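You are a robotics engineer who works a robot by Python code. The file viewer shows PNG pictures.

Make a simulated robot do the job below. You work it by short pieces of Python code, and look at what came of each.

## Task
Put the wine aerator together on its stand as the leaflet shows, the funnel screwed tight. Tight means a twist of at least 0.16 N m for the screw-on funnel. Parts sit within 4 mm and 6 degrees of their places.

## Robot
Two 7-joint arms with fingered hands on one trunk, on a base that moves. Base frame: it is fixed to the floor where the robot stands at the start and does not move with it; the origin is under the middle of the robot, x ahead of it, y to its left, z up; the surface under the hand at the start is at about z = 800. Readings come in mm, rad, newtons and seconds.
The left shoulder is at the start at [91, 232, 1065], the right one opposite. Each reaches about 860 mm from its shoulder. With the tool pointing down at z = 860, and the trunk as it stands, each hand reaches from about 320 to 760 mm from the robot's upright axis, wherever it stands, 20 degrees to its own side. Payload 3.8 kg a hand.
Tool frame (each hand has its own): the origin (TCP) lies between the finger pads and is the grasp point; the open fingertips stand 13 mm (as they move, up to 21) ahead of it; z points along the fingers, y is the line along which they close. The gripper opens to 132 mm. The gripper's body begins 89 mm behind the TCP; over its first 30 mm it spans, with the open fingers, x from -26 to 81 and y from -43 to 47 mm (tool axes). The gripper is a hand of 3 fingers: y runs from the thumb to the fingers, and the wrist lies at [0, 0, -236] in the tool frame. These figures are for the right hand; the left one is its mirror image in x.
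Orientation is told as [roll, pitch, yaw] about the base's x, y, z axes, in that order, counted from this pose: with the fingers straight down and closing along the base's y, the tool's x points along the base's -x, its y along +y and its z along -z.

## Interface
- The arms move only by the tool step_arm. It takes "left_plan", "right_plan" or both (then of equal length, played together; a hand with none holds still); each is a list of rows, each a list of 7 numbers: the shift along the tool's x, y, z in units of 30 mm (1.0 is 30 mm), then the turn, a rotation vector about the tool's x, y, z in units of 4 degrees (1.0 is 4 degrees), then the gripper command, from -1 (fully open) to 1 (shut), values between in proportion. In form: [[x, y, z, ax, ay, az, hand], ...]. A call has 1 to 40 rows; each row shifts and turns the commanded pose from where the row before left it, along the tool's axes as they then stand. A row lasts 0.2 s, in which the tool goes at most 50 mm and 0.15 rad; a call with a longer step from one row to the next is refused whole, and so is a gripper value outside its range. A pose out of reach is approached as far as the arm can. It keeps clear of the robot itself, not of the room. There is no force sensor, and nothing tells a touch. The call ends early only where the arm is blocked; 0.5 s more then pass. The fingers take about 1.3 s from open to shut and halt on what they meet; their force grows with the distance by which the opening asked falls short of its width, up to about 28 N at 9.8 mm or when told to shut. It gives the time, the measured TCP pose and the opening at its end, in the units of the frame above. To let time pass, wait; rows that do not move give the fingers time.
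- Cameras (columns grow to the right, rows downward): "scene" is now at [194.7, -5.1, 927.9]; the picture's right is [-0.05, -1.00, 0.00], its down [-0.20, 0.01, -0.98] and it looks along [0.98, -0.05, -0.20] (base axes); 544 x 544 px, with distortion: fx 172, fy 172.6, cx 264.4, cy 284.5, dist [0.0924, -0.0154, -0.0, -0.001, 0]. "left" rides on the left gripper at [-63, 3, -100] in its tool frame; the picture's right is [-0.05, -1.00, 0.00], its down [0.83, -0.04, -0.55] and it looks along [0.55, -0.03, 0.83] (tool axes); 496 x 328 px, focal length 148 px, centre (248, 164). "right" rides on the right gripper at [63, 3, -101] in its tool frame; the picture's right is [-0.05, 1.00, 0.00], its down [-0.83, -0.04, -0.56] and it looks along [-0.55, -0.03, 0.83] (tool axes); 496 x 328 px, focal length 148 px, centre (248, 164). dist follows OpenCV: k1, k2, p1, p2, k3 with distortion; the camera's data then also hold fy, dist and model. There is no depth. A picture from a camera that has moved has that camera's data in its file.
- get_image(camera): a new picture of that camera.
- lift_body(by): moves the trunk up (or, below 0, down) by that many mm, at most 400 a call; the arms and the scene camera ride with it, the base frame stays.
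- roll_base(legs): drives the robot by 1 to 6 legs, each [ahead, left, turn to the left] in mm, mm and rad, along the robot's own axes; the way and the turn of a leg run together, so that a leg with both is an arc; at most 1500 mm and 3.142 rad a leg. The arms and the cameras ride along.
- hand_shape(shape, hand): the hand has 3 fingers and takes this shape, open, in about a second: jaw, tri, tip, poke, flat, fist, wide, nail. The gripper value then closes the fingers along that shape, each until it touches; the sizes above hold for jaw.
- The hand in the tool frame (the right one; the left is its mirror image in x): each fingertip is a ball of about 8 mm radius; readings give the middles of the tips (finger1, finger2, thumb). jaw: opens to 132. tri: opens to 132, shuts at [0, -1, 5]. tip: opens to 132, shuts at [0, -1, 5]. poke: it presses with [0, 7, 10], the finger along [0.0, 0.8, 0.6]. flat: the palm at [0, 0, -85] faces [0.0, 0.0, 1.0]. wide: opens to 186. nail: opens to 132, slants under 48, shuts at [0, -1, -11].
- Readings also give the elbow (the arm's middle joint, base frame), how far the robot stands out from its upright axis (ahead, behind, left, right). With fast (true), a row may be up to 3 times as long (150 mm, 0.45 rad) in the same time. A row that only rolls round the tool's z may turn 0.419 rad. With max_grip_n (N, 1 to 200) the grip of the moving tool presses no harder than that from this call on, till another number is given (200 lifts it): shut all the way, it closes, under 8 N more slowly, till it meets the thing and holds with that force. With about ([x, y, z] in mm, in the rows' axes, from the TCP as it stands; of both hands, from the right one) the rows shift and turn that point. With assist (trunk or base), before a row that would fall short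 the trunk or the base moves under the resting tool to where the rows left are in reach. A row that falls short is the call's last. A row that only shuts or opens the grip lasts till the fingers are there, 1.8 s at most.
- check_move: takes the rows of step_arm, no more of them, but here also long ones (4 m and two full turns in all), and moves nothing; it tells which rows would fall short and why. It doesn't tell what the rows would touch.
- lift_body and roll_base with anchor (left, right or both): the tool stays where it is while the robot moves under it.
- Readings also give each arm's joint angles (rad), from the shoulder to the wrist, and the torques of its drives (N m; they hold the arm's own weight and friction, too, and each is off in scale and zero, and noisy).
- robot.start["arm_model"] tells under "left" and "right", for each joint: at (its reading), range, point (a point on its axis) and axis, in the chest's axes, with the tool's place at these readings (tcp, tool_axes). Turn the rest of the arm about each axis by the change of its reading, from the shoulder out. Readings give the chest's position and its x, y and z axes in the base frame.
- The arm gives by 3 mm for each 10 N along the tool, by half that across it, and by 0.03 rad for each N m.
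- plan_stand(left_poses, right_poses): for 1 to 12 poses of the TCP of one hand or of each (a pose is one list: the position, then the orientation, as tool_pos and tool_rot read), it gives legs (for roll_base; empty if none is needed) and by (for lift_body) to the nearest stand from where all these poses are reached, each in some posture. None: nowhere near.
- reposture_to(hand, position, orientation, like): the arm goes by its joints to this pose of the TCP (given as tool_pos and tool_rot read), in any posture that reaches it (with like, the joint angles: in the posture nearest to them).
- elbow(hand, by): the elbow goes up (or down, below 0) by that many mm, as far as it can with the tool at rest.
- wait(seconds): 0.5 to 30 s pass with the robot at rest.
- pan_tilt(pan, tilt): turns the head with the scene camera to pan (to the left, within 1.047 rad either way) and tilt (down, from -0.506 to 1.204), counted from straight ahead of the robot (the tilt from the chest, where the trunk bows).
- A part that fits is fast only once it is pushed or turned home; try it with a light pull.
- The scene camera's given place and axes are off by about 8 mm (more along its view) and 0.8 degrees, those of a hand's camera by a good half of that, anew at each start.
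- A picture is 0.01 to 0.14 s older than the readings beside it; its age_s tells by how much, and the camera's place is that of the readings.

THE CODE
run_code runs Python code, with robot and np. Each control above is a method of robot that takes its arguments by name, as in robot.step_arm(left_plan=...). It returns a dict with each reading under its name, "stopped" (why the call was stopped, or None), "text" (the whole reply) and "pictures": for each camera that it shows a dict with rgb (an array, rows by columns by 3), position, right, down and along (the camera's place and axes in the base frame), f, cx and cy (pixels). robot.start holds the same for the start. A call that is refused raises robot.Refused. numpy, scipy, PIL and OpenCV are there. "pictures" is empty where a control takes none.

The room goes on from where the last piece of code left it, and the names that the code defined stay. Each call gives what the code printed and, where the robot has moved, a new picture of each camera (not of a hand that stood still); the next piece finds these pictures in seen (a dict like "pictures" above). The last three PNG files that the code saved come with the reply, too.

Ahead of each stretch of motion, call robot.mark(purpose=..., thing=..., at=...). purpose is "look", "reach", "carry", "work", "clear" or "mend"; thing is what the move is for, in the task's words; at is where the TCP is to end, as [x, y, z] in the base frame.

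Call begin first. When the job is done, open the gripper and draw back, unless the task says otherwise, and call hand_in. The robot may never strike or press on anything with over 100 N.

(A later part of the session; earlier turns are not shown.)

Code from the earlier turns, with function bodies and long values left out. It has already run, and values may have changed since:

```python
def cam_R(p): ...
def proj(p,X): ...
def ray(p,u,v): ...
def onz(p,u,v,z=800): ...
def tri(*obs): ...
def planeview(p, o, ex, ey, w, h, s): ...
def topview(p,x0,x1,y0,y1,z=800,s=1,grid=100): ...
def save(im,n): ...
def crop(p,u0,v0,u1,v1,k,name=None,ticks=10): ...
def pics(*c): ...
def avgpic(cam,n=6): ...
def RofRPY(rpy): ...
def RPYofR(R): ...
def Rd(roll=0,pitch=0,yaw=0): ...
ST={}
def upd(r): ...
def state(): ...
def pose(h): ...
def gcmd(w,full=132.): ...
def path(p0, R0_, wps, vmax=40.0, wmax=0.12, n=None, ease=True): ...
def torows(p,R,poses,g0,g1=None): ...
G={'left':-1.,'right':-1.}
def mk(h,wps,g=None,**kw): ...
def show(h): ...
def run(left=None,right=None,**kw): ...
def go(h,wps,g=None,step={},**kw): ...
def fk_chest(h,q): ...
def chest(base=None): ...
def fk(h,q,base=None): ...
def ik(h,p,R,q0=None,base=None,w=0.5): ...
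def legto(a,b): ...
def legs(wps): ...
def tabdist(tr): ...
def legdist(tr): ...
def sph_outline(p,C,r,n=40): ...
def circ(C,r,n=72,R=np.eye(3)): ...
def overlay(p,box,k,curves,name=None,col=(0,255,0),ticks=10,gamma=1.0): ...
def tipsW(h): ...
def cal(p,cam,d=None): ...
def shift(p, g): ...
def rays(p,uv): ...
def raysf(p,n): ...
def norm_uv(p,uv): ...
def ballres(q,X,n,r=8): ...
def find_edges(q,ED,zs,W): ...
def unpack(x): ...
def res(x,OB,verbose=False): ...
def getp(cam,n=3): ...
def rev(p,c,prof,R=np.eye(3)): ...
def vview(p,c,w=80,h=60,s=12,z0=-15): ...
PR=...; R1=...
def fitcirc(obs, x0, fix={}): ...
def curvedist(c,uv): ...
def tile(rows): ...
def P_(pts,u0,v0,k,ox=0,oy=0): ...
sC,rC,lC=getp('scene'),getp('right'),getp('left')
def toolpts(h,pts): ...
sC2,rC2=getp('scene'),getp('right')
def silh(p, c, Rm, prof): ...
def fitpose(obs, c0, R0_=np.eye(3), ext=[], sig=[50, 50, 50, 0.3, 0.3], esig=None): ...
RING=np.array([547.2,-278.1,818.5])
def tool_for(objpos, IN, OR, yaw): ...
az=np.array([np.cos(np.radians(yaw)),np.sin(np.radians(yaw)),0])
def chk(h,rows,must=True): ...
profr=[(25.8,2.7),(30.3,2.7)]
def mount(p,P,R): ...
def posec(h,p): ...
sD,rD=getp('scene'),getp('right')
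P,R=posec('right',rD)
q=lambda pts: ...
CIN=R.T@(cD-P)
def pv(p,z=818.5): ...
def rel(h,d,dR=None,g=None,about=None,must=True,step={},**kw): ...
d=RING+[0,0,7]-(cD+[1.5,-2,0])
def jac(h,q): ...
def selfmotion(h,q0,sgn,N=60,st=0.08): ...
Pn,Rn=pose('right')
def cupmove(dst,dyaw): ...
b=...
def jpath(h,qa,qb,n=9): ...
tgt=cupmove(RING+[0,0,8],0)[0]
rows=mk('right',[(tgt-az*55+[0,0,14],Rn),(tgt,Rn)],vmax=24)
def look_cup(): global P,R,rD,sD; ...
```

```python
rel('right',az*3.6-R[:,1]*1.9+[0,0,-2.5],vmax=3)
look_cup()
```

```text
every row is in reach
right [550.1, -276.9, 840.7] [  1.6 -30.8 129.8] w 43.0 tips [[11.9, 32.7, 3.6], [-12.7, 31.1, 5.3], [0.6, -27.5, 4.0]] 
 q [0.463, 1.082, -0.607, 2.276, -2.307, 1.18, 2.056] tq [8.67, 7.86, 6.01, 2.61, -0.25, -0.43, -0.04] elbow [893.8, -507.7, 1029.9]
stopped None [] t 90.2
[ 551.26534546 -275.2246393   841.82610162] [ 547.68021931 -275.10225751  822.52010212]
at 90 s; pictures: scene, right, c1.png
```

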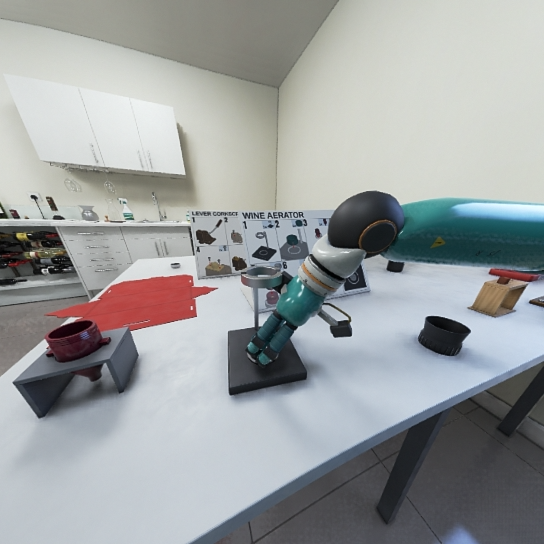

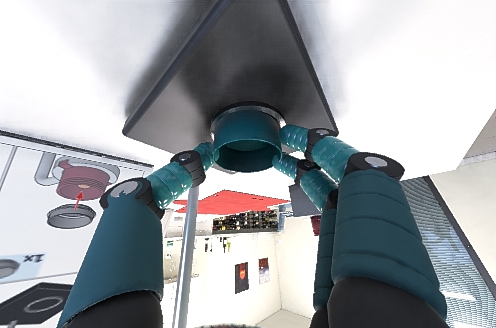

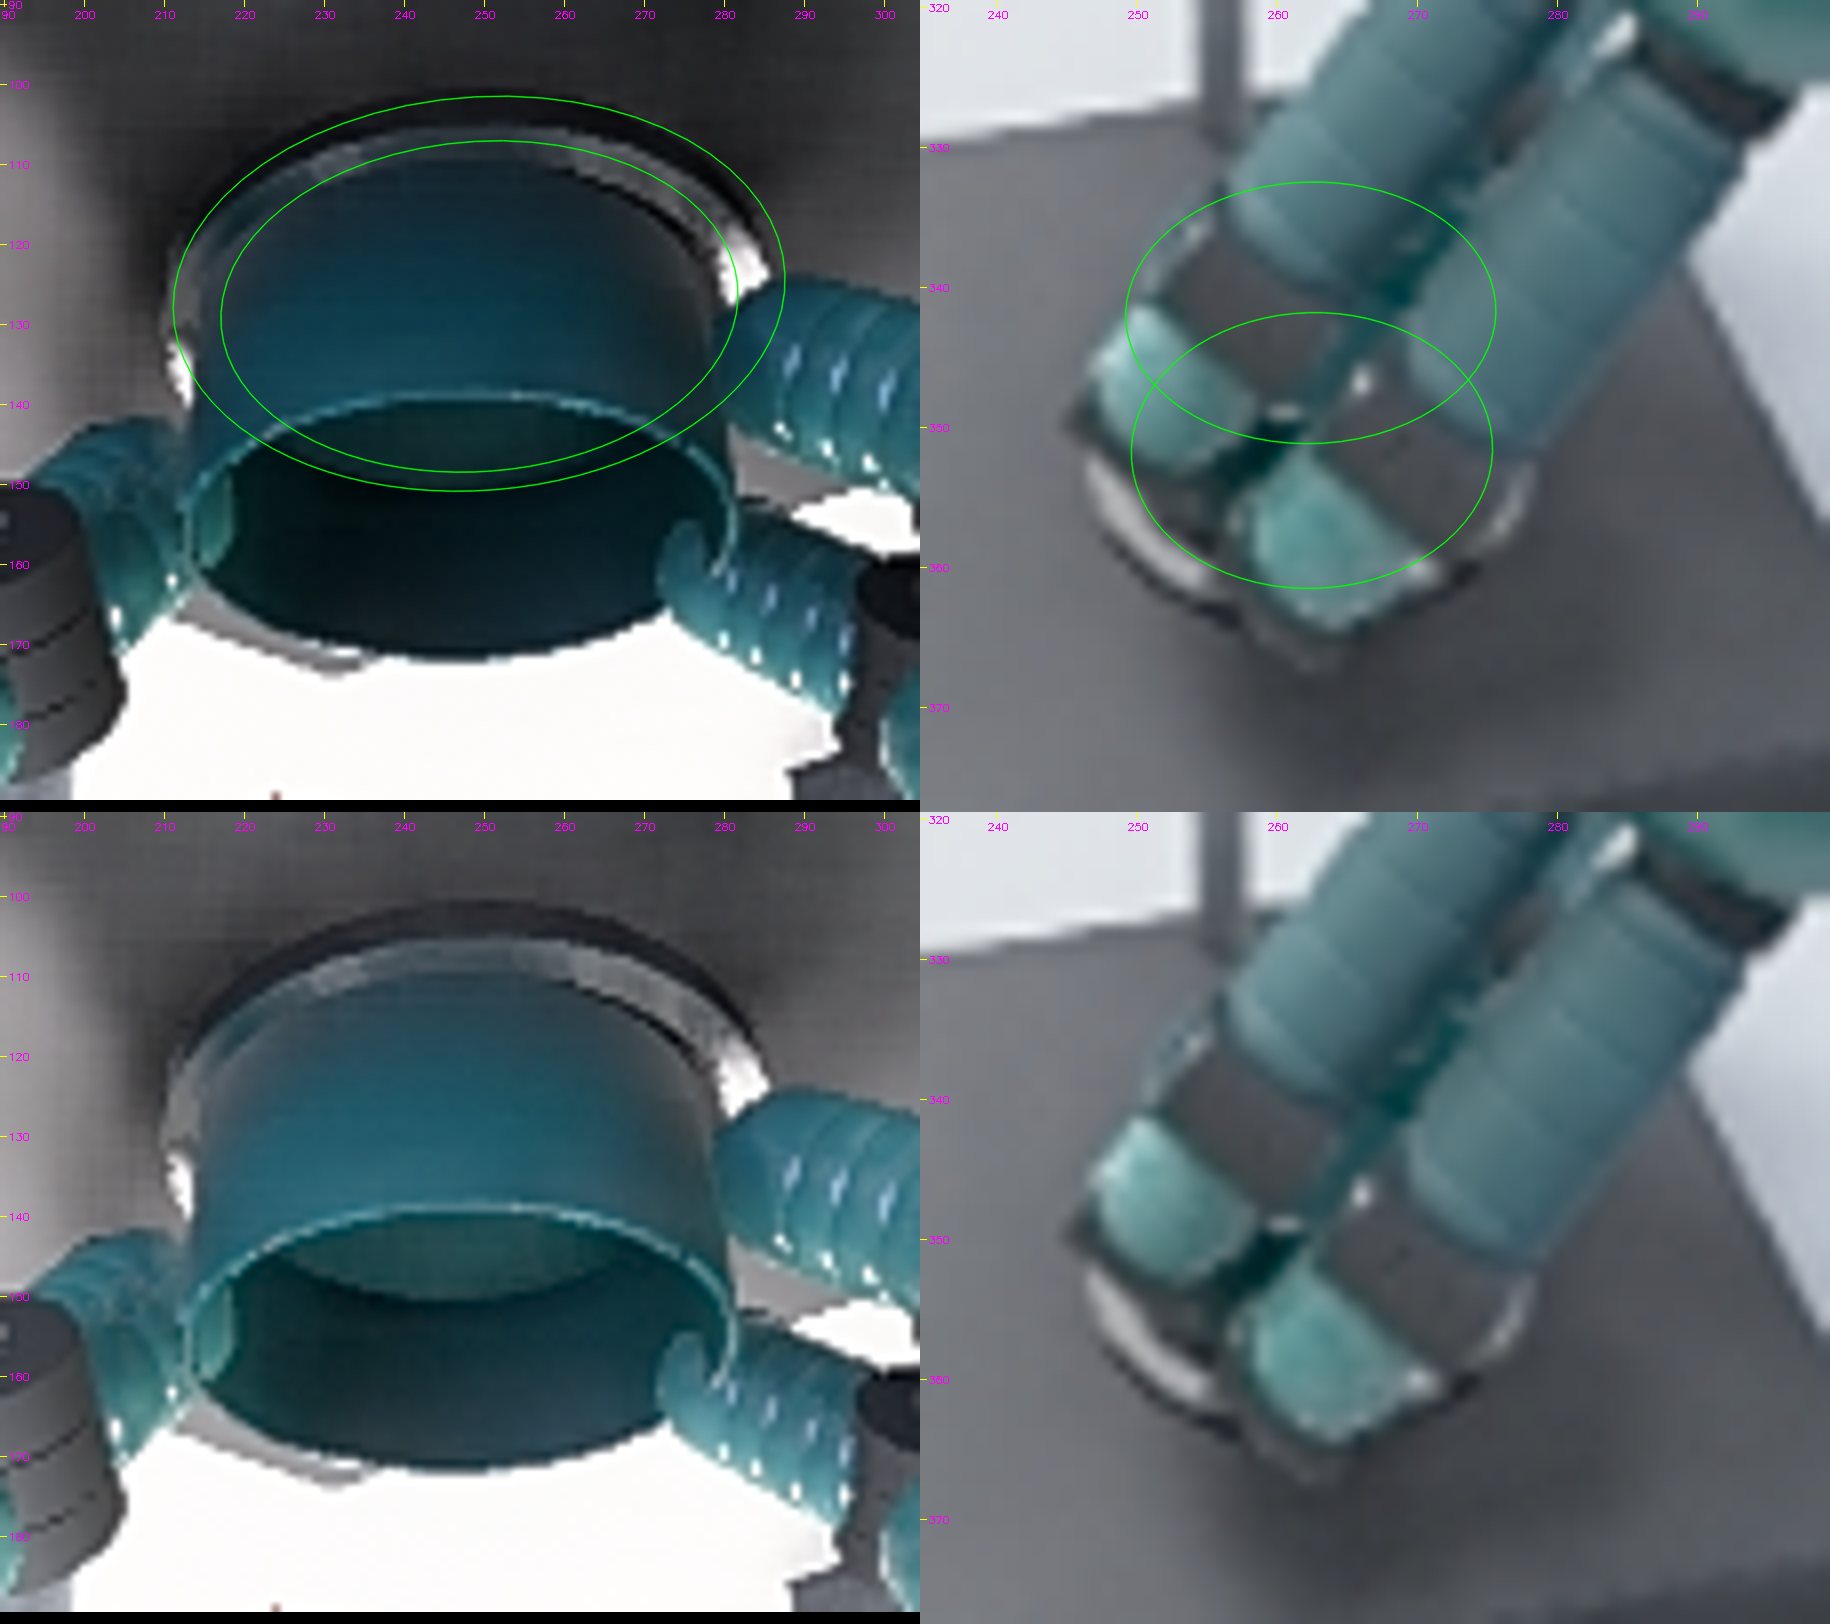

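```python
p,Rr=pose('right')
rows=torows(p,Rr,[(p+R[:,1]*1.1+az*0.3,Rr),(p+R[:,1]*1.1+az*0.3+[0,0,-1.8],Rr),(p+R[:,1]*1.1+az*0.3+[0,0,-3.6],Rr)],1.0)
run(right=rows)
look_cup()
```

```text
right [548.6, -276.1, 837.7] [  1.5 -30.9 129.9] w 43.0 tips [[11.9, 32.7, 3.6], [-12.7, 31.1, 5.3], [0.6, -27.5, 4.0]] 
 q [0.459, 1.073, -0.614, 2.269, -2.32, 1.176, 2.054] tq [7.59, 8.06, 5.26, 2.38, -0.12, -0.1, -0.01] elbow [891.9, -510.3, 1025.6]
stopped None [] t 91.1
[ 548.96973383 -275.39369992  838.26432206] [ 545.34887435 -275.21671306  818.96541599]
at 91 s; pictures: scene, right, c1.png
```

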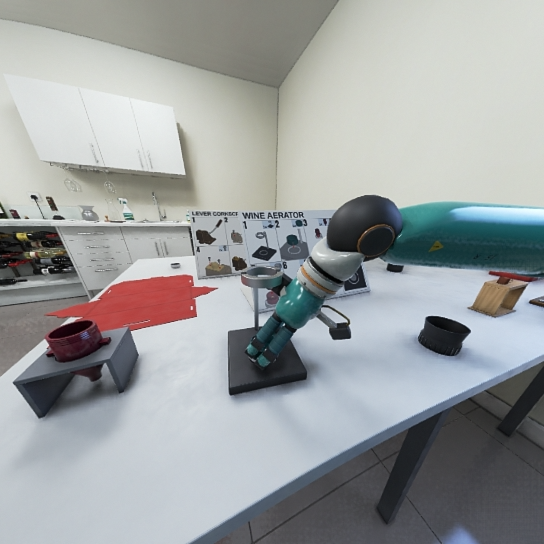

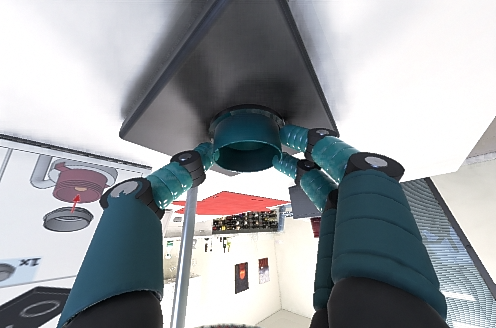

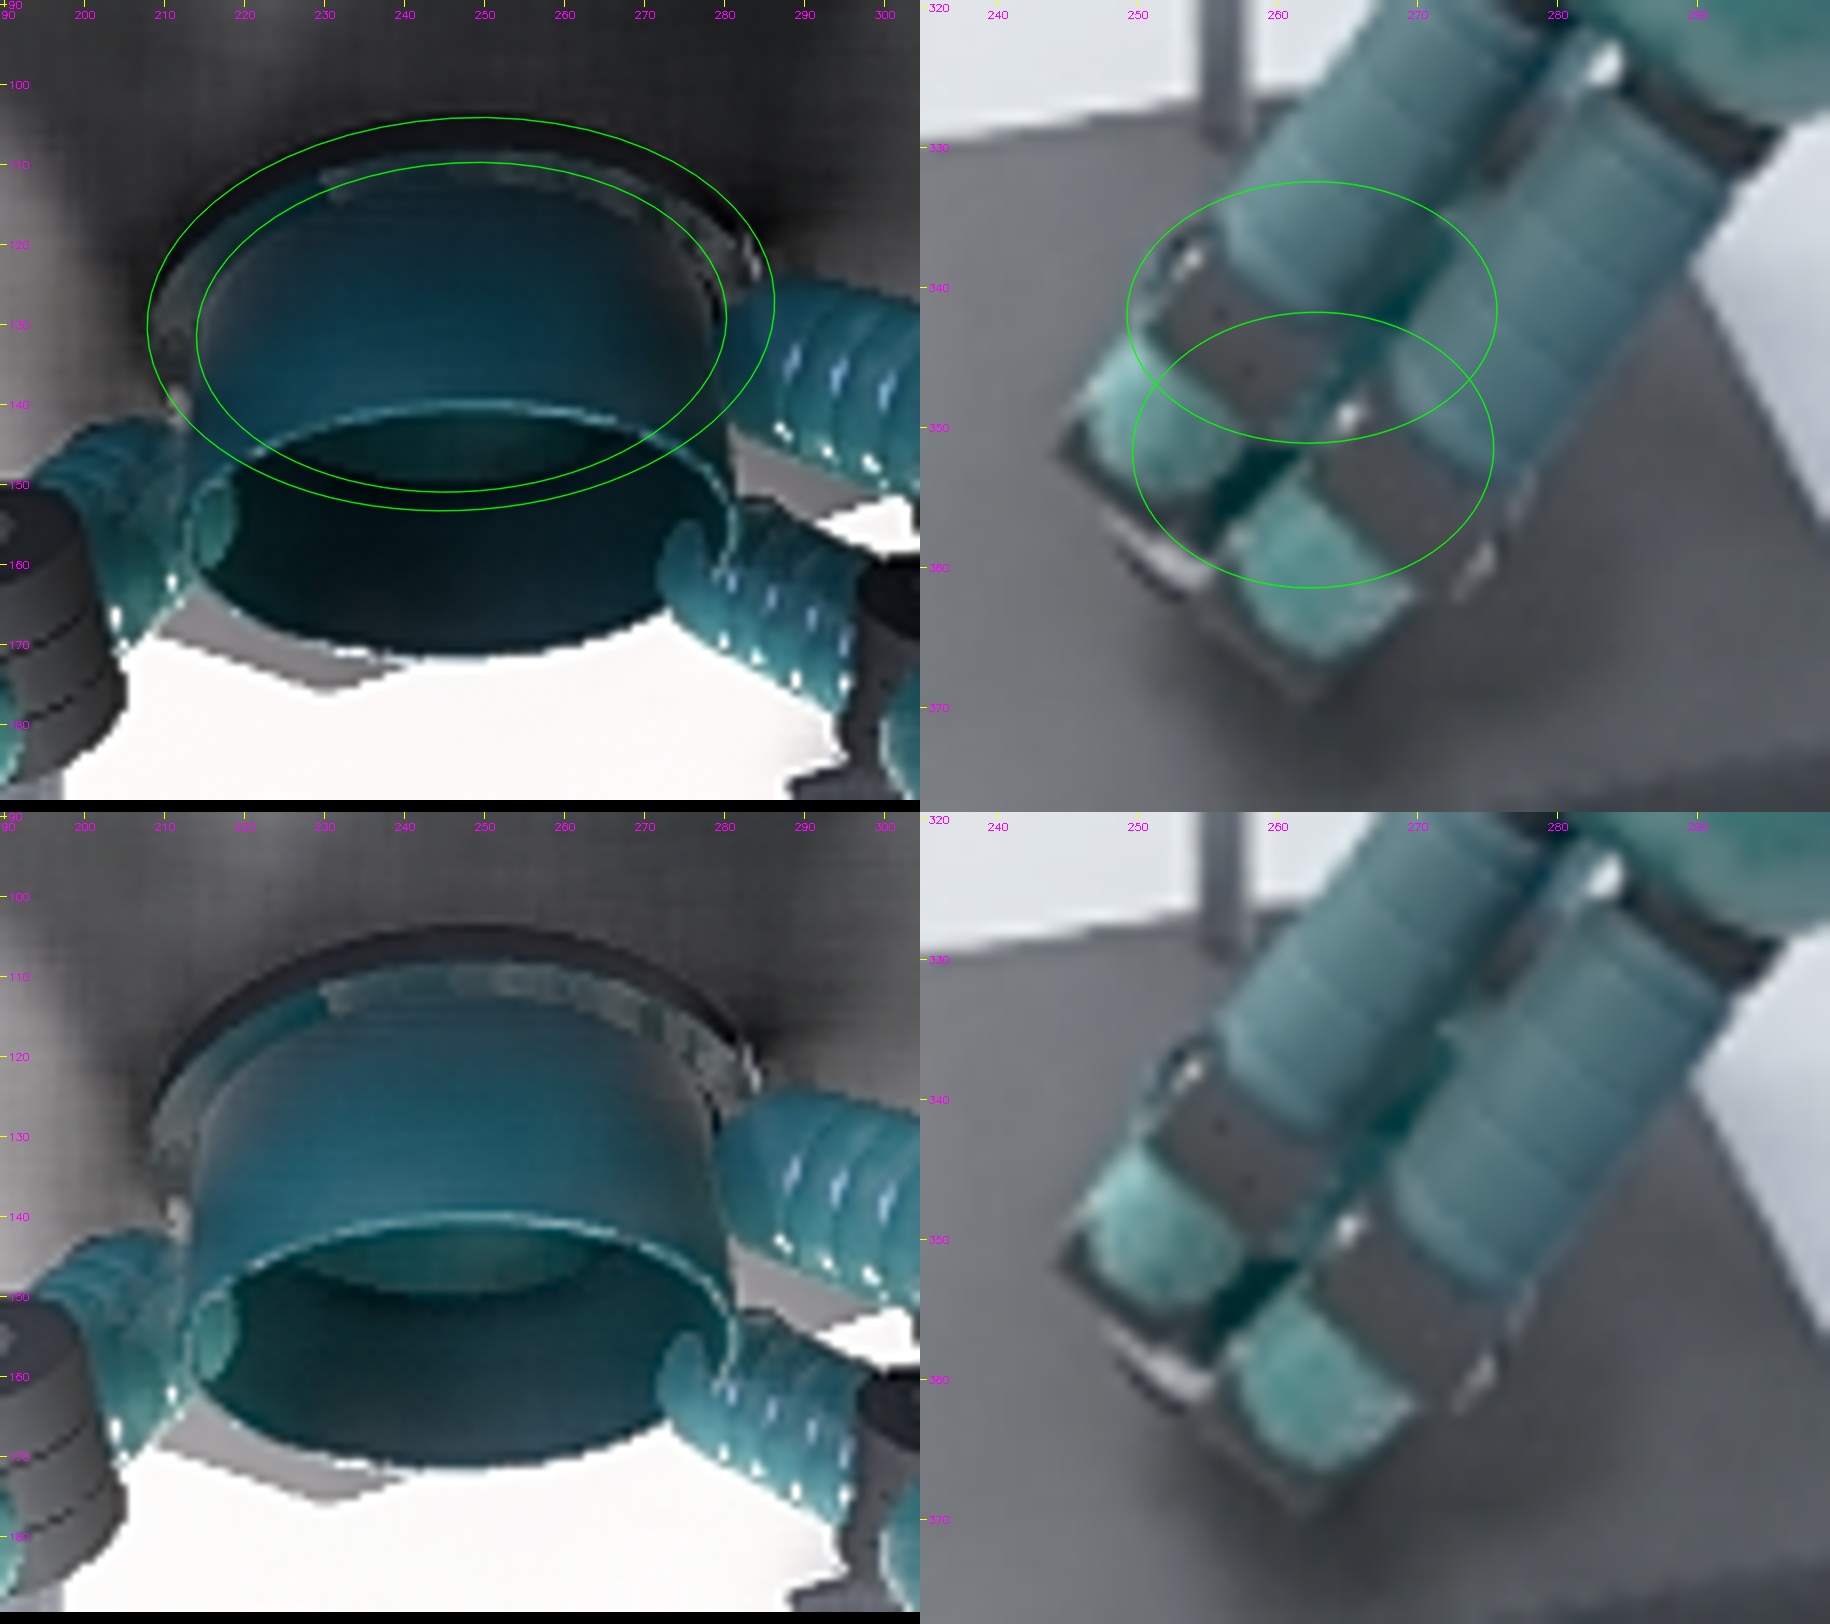

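```python
p,Rr=pose('right')
robot.mark(purpose="clear",thing="drip cup",at=(p-az*80+[0,0,60]).round().tolist())
G['right']=gcmd(70)
rows=[[0,0,0,0,0,0,gcmd(70)]]+mk('right',[(p-az*22+[0,0,16],Rr),(p-az*80+[0,0,60],Rr)],vmax=25)
chk('right',rows); run(right=rows)
sE,rE,lE=getp('scene'),getp('right'),getp('left')
b=overlay(sE,(235,320,300,378),14,rev(sE,RING,[(24.5,0),(24.5,23)]),gamma=0.6); d=overlay(sE,(235,320,300,378),14,[],gamma=0.6)
save(tile([[b,d],[crop(rE,195,85,305,170,9)]]),'c1.png')
save(tile([[crop(sE,30,310,145,400,10)],[crop(lE,300,35,365,100,12)]]),'c2.png')
```

```text
right hand would fall short: row 8 (row 8: joint 4 at its end (1 is at the shoulder); short by 5.0 mm and 0.0 rad; another posture of the arm reaches the last pose; with assist the robot looks for a place from which the rows are in reach)
Traceback (most recent call last):
  File "code57", line 6, in <module>
    chk('right',rows); run(right=rows)
    ~~~^^^^^^^^^^^^^^
  File "code39", line 5, in chk
    if must: assert ok
                    ^^
AssertionError
at 91 s; pictures: scene
```

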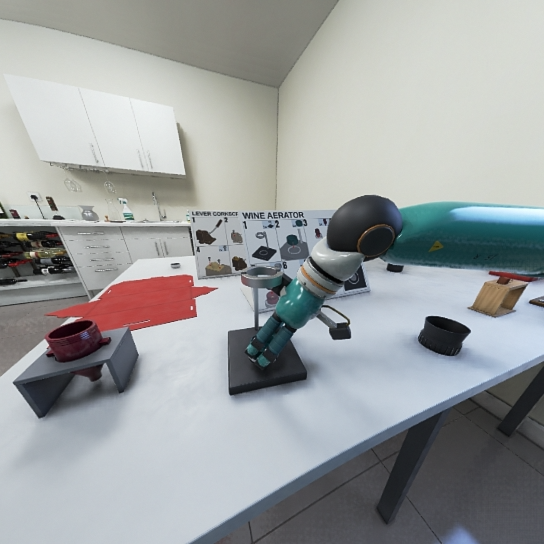

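```python
G['right']=1.0
sE,lE=getp('scene'),getp('left')
save(tile([[crop(sE,30,310,145,400,10),crop(lE,300,35,365,100,12)]]),'c2.png')
print('lugs in start frame',onz(R1,259.5,18,873),onz(R1,257.3,57.5,873), onz(PR,262,56,873))
```

```text
lugs in start frame [ 251.38696051 -189.26508149  873.        ] [ 314.39954983 -194.92530119  873.        ] [ 316.90027325 -194.60151388  873.        ]
at 91 s; pictures: c2.png
```

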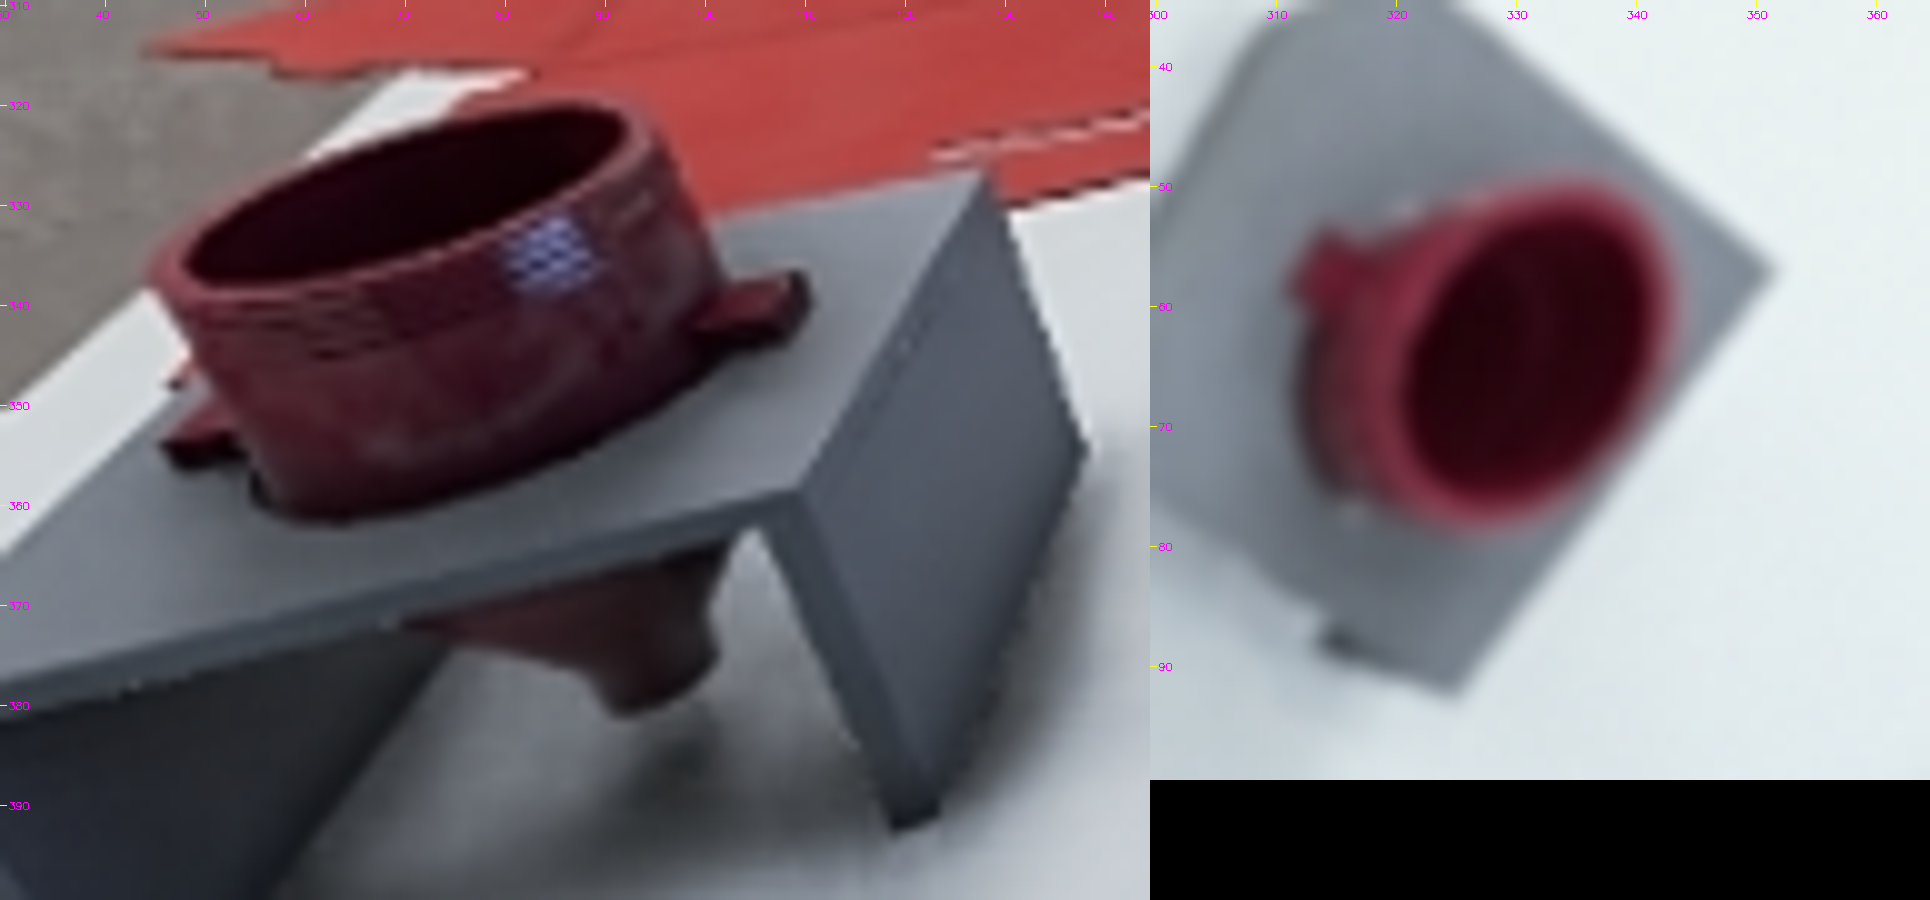

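```python
save(tile([[crop(sE,230,190,400,380,6),crop(lE,340,90,496,280,6)]]),'c1.png')
print(fitcirc([(sE,P_([(185,265),(300,175),(500,112),(610,115),(625,140),(500,215),(300,280)],30,310,10)),(lE,P_([(1570,208),(1645,300),(1600,420),(1485,492),(1408,380),(1460,265)],300,35,12,1150))],[290,-191,903,20.5]))
save(tile([[crop(sC,470,215,544,290,10),crop(sC2,440,235,544,320,9)]]),'c2.png')
```

```text
(array([ 287.6, -190.5,  903.6,   19.7]), array([ 1.1, -0.3, -0.2, -0.4,  0.5, -0.4,  0.4,  0.3,  0.6, -0.2, -0.6,
       -1.6, -1.1]))
at 91 s; pictures: c1.png, c2.png
```

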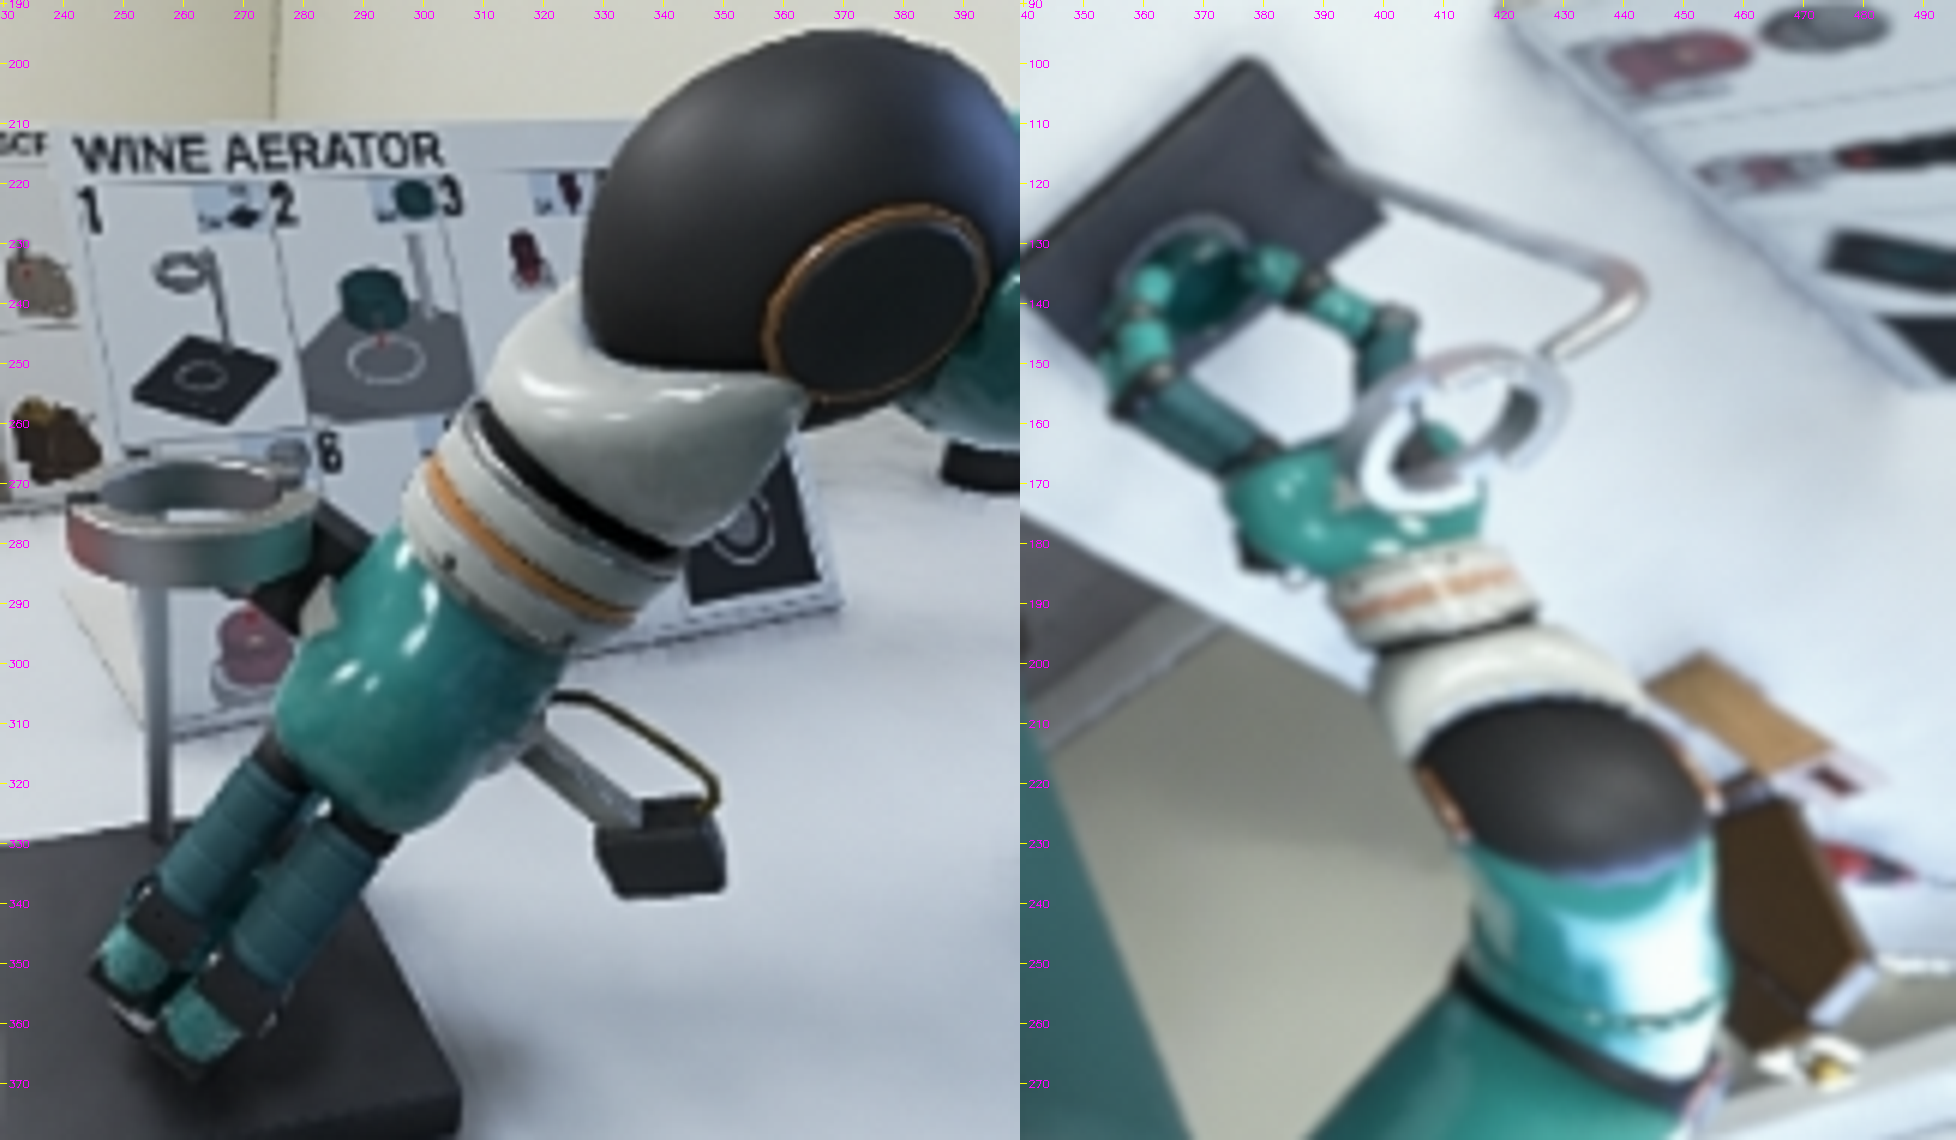

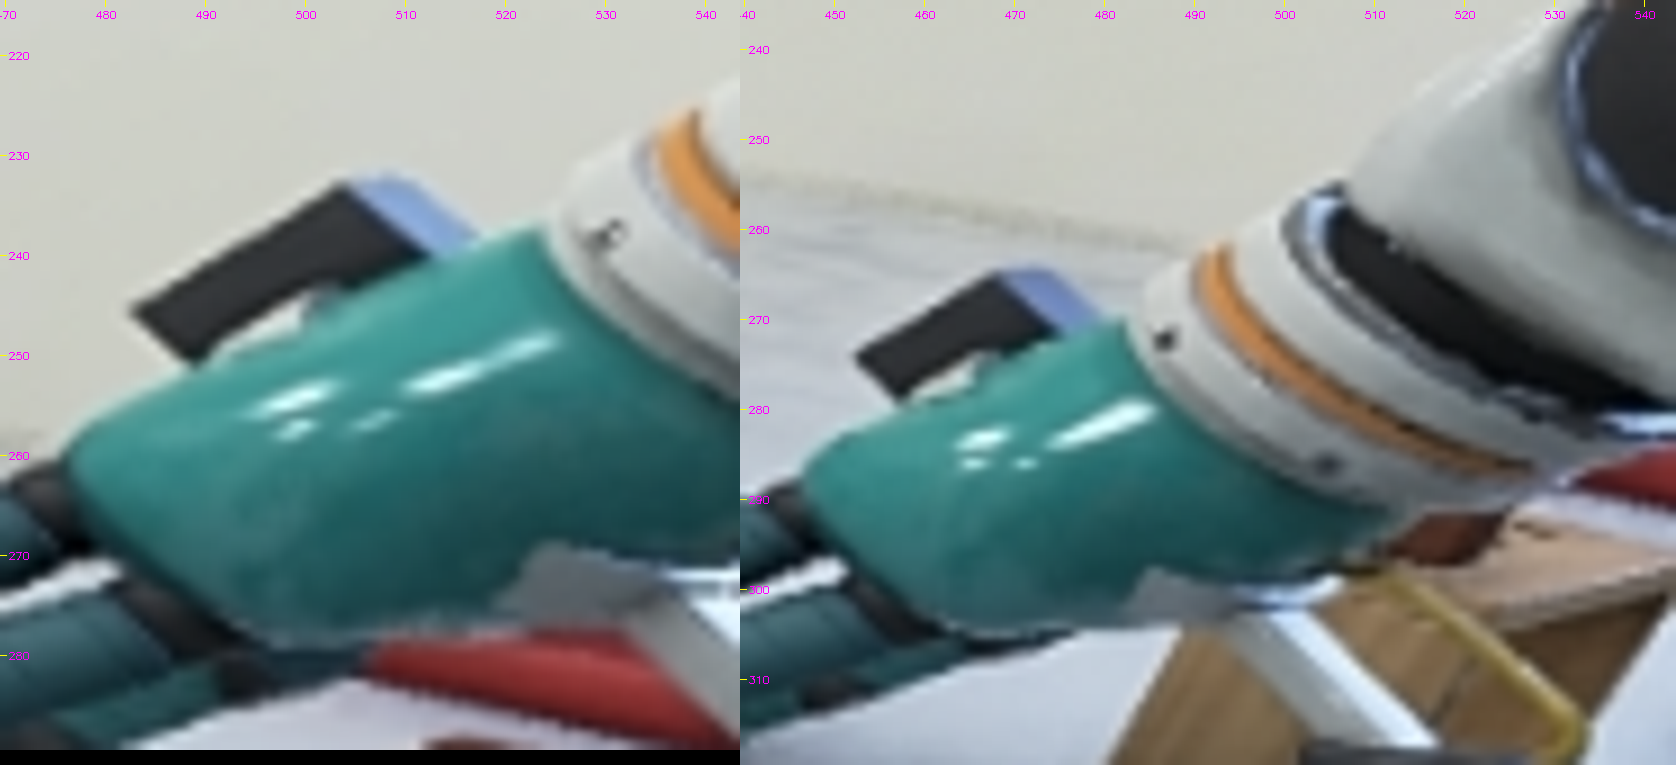

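```python
BODY=np.array([287.6,-190.5,903.5])
def handpts(w):
    pts=[]
    def box(x0,x1,y0,y1,z0,z1,s=9):
        g=np.stack(np.meshgrid(*[np.linspace(a,b,max(2,int((b-a)/s)+1)) for a,b in((x0,x1),(y0,y1),(z0,z1))]),-1).reshape(-1,3); pts.append(g)
    box(-22,22,w/2,w/2+18,-10,13); box(-24,24,w/2+5,w/2+42,-90,-10); box(-12,12,-w/2-18,-w/2,-10,13); box(-12,12,-w/2-42,-w/2-5,-90,-10)
    box(-28,28,-47,47,-160,-85); box(-48,-28,-20,20,-135,-100); box(28,85,-22,22,-135,-88); box(-40,40,-40,40,-280,-160,14)
    return np.vstack(pts)
def standdist(X,c=None):
    c=RING if c is None else c
    r=np.linalg.norm(X[:,:2]-c[:2],axis=1); d1=np.hypot(np.maximum(r-33.5,0),np.maximum(np.abs(X[:,2]-971)-7,0))
    po=c[:2]+[15,65]; d2=np.hypot(np.linalg.norm(X[:,:2]-po,axis=1),np.maximum(X[:,2]-972,0))-5
    return min(d1.min(),d2.min())
def clear(poses,w):
    hp=handpts(w); return [round(standdist(hp@Q.T+q)) for q,Q in poses]
p,Rr=pose('right')
W1=[(p-az*12+[0,0,6],Rr),(p-az*50+[0,0,16],Rr),(np.array([640,-310,900.]),Rd(0,-24,152)),(np.array([645,-295,1010.]),Rd(0,-10,168)),(np.array([540,-265,1050.]),Rd(0,0,175)),(np.array([330,-200,1010.]),Rd(0,0,175)),(BODY+[0,0,50],Rd(0,0,175))]
poses=path(p,Rr,W1,vmax=36); print(clear(poses,70),len(poses))
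G['right']=gcmd(70)
rows=[[0,0,0,0,0,0,gcmd(70)]]+torows(p,Rr,poses,gcmd(70))
ok=chk('right',rows,False); G['right']=1.0
qq=np.array(ST['right_joint angles'])
for a,b in poses: qq,e=ik('right',a,b,q0=qq,w=2)
print(qq.round(2),e)
```

```text
[0, 19, 33, 47, 61, 61, 52, 47, 53, 51, 52, 58, 59, 57, 68, 92, 120, 147, 163, 165, 165, 165] 22
every row is in reach
[ 1.59  0.25 -1.04  1.05 -1.81  1.71  1.28] 0.0017251998477197587
at 91 s; pictures: scene
```

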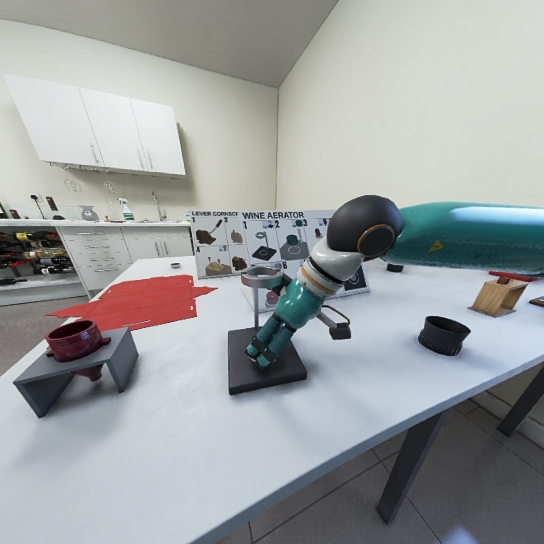

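```python
robot.mark(purpose="clear",thing="drip cup",at=[560,-272,1045])
W1=[(p-az*12+[0,0,6],Rr),(p-az*50+[0,0,16],Rr),(np.array([640,-310,900.]),Rd(0,-24,152)),(np.array([640,-295,1005.]),Rd(0,-10,168)),(np.array([560,-272,1045.]),Rd(0,0,175))]
poses=path(p,Rr,W1,vmax=32); print(clear(poses,70))
rows=[[0,0,0,0,0,0,gcmd(70)]]+torows(p,Rr,poses,gcmd(70))
chk('right',rows); run(right=rows)
sE,rE,lE=getp('scene'),getp('right'),getp('left')
b=overlay(sE,(235,320,300,378),14,rev(sE,RING,[(24.5,0),(24.5,23)]),gamma=0.6); d=overlay(sE,(235,320,300,378),14,[],gamma=0.6)
save(tile([[b,d]]),'c1.png')
TOP=np.array([547,-277.7,978])
overlay(rE,(195,60,305,185),10,rev(rE,TOP,[(33.5,0),(24.5,0)])+rev(rE,RING,[(24.5,23),(30.3,2.7)]),'c2.png',gamma=1.5)
```

```text
[0, 13, 30, 42, 57, 64, 56, 46, 43, 48, 47, 48, 52, 54]
every row is in reach
right [559.3, -272.9, 1046.0] [1.000e-01 3.000e-01 1.748e+02] w 70.0 tips [[11.5, 41.6, 4.7], [-12.1, 43.3, 6.6], [0.5, -43.8, 4.3]] 
 q [1.41, 1.148, -0.867, 2.004, -1.428, 1.815, 1.393] tq [13.49, 5.62, 6.79, -0.55, 0.08, -0.14, -0.01] elbow [829.6, -376.2, 1207.6]
stopped None [] t 95.3
at 95 s; pictures: scene, right, c1.png, c2.png
```

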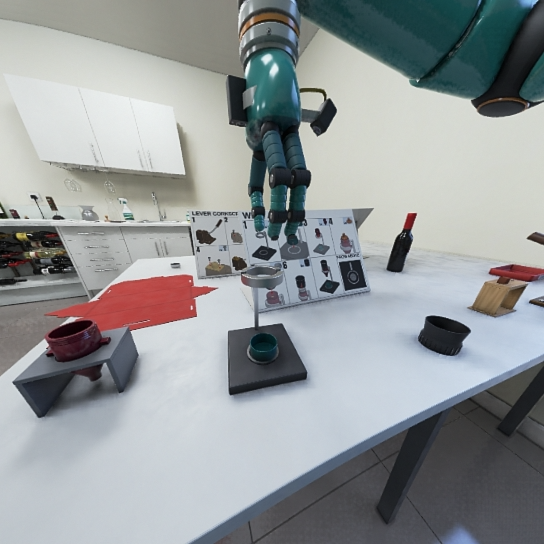

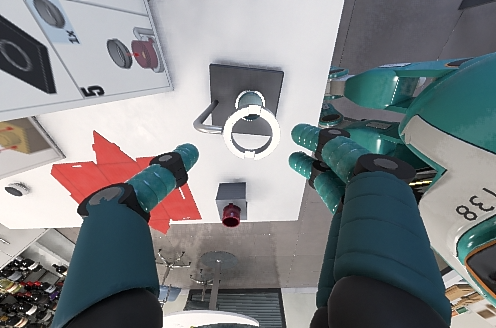

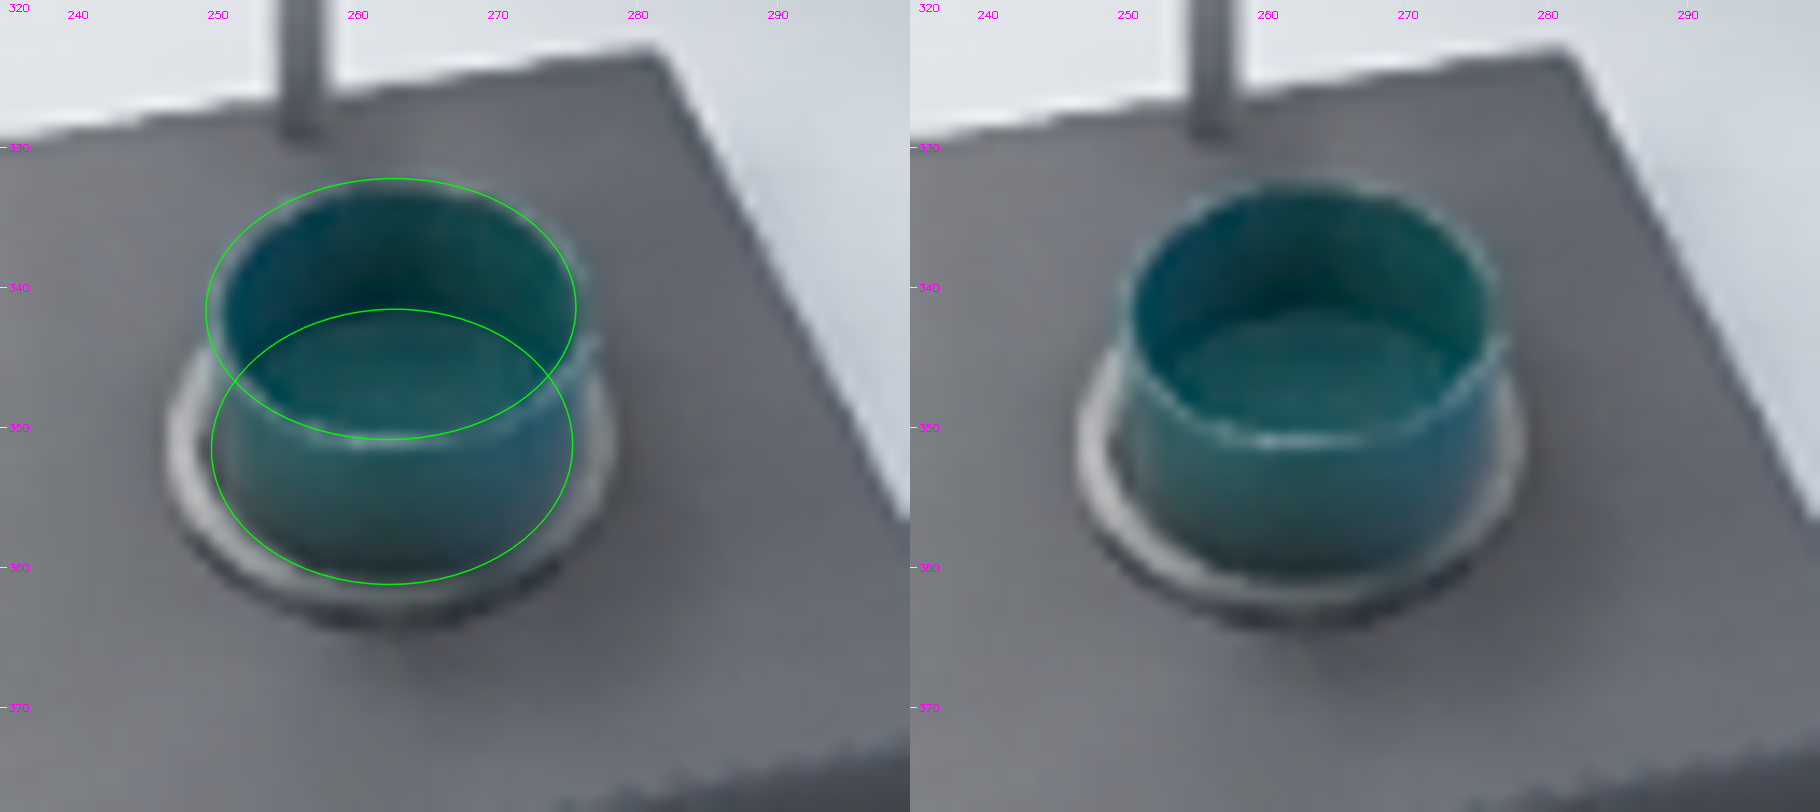

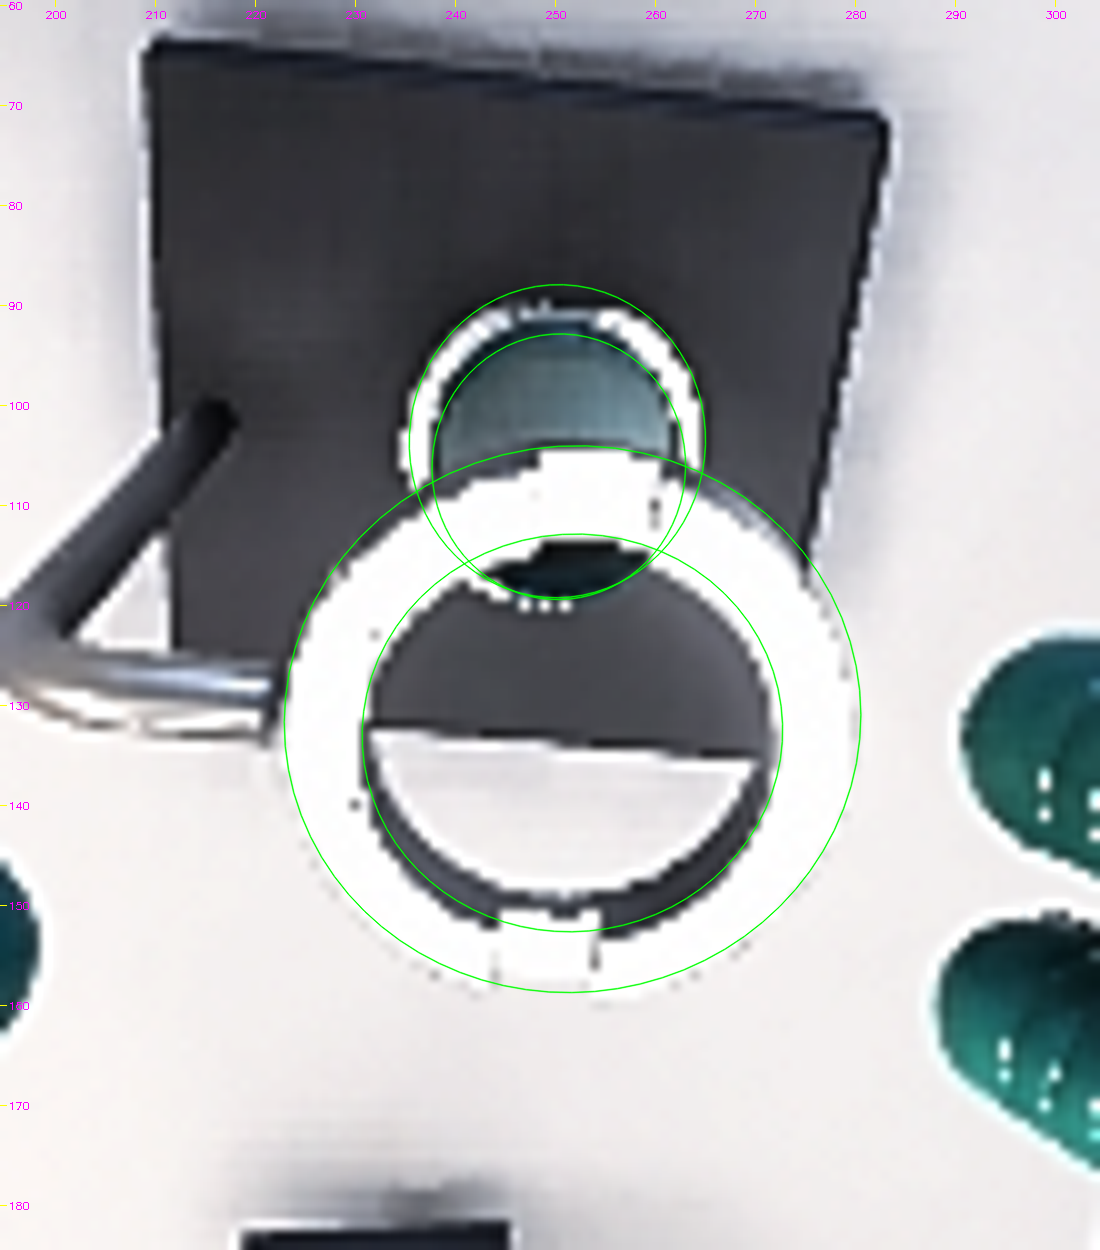

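```python
n1=[onz(rE,248.3,105,974),onz(rE,260.4,106,974)]; n2=[onz(rE,243.9,151,974),onz(rE,254.3,151.5,974)]
a,b=np.mean(n1,0),np.mean(n2,0); print(n1,n2,np.linalg.norm(n1[0]-n1[1]),np.linalg.norm(n2[0]-n2[1]),np.degrees(np.arctan2(*(a-b)[1::-1])))
e1,e2=onz(rE,210,64,817),onz(rE,282,71.5,817); print('plate edge dir',np.degrees(np.arctan2(*(e1-e2)[1::-1]))-90)
robot.mark(purpose="reach",thing="aerator body",at=[288,-190,895])
rows=mk('right',[([420,-228,1040],Rd(0,0,174)),([305,-195,990],Rd(0,0,174)),(BODY+[0,0,40],Rd(0,0,174))]); chk('right',rows); run(right=rows)
sF,rF=getp('scene'),getp('right')
profb=[(23.5,0),(20.3,0),(23.5,-35)]
a=overlay(rF,(195,80,305,190),9,rev(rF,BODY,profb),gamma=0.7); b=overlay(sF,(20,280,145,400),8,rev(sF,BODY,profb)+[sph_outline(sF,t,8) for t in tipsW('right')]); save(tile([[a,b]]),'c1.png')
```

```text
[array([ 578.92621792, -278.35979363,  974.        ]), array([ 576.02763919, -291.09927086,  974.        ])] [array([ 524.29247141, -264.73455097,  974.        ]), array([ 521.63010115, -277.84289753,  974.        ])] 13.06506941397699 13.37598463444124 -13.850026813508098
plate edge dir -13.312531740720942
every row is in reach
right [287.9, -191.4, 944.4] [-1.000e-01 -2.000e-01  1.743e+02] w 70.0 tips [[11.5, 41.6, 4.7], [-12.1, 43.3, 6.6], [0.5, -43.8, 4.3]] 
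 q [1.66, 0.295, -1.236, 1.056, -1.637, 1.574, 1.309] tq [17.26, 5.48, 6.21, 0.87, -0.06, -0.15, 0.02] elbow [556.2, -321.3, 1181.6]
stopped None [] t 97.9
at 98 s; pictures: scene, right, c1.png
```

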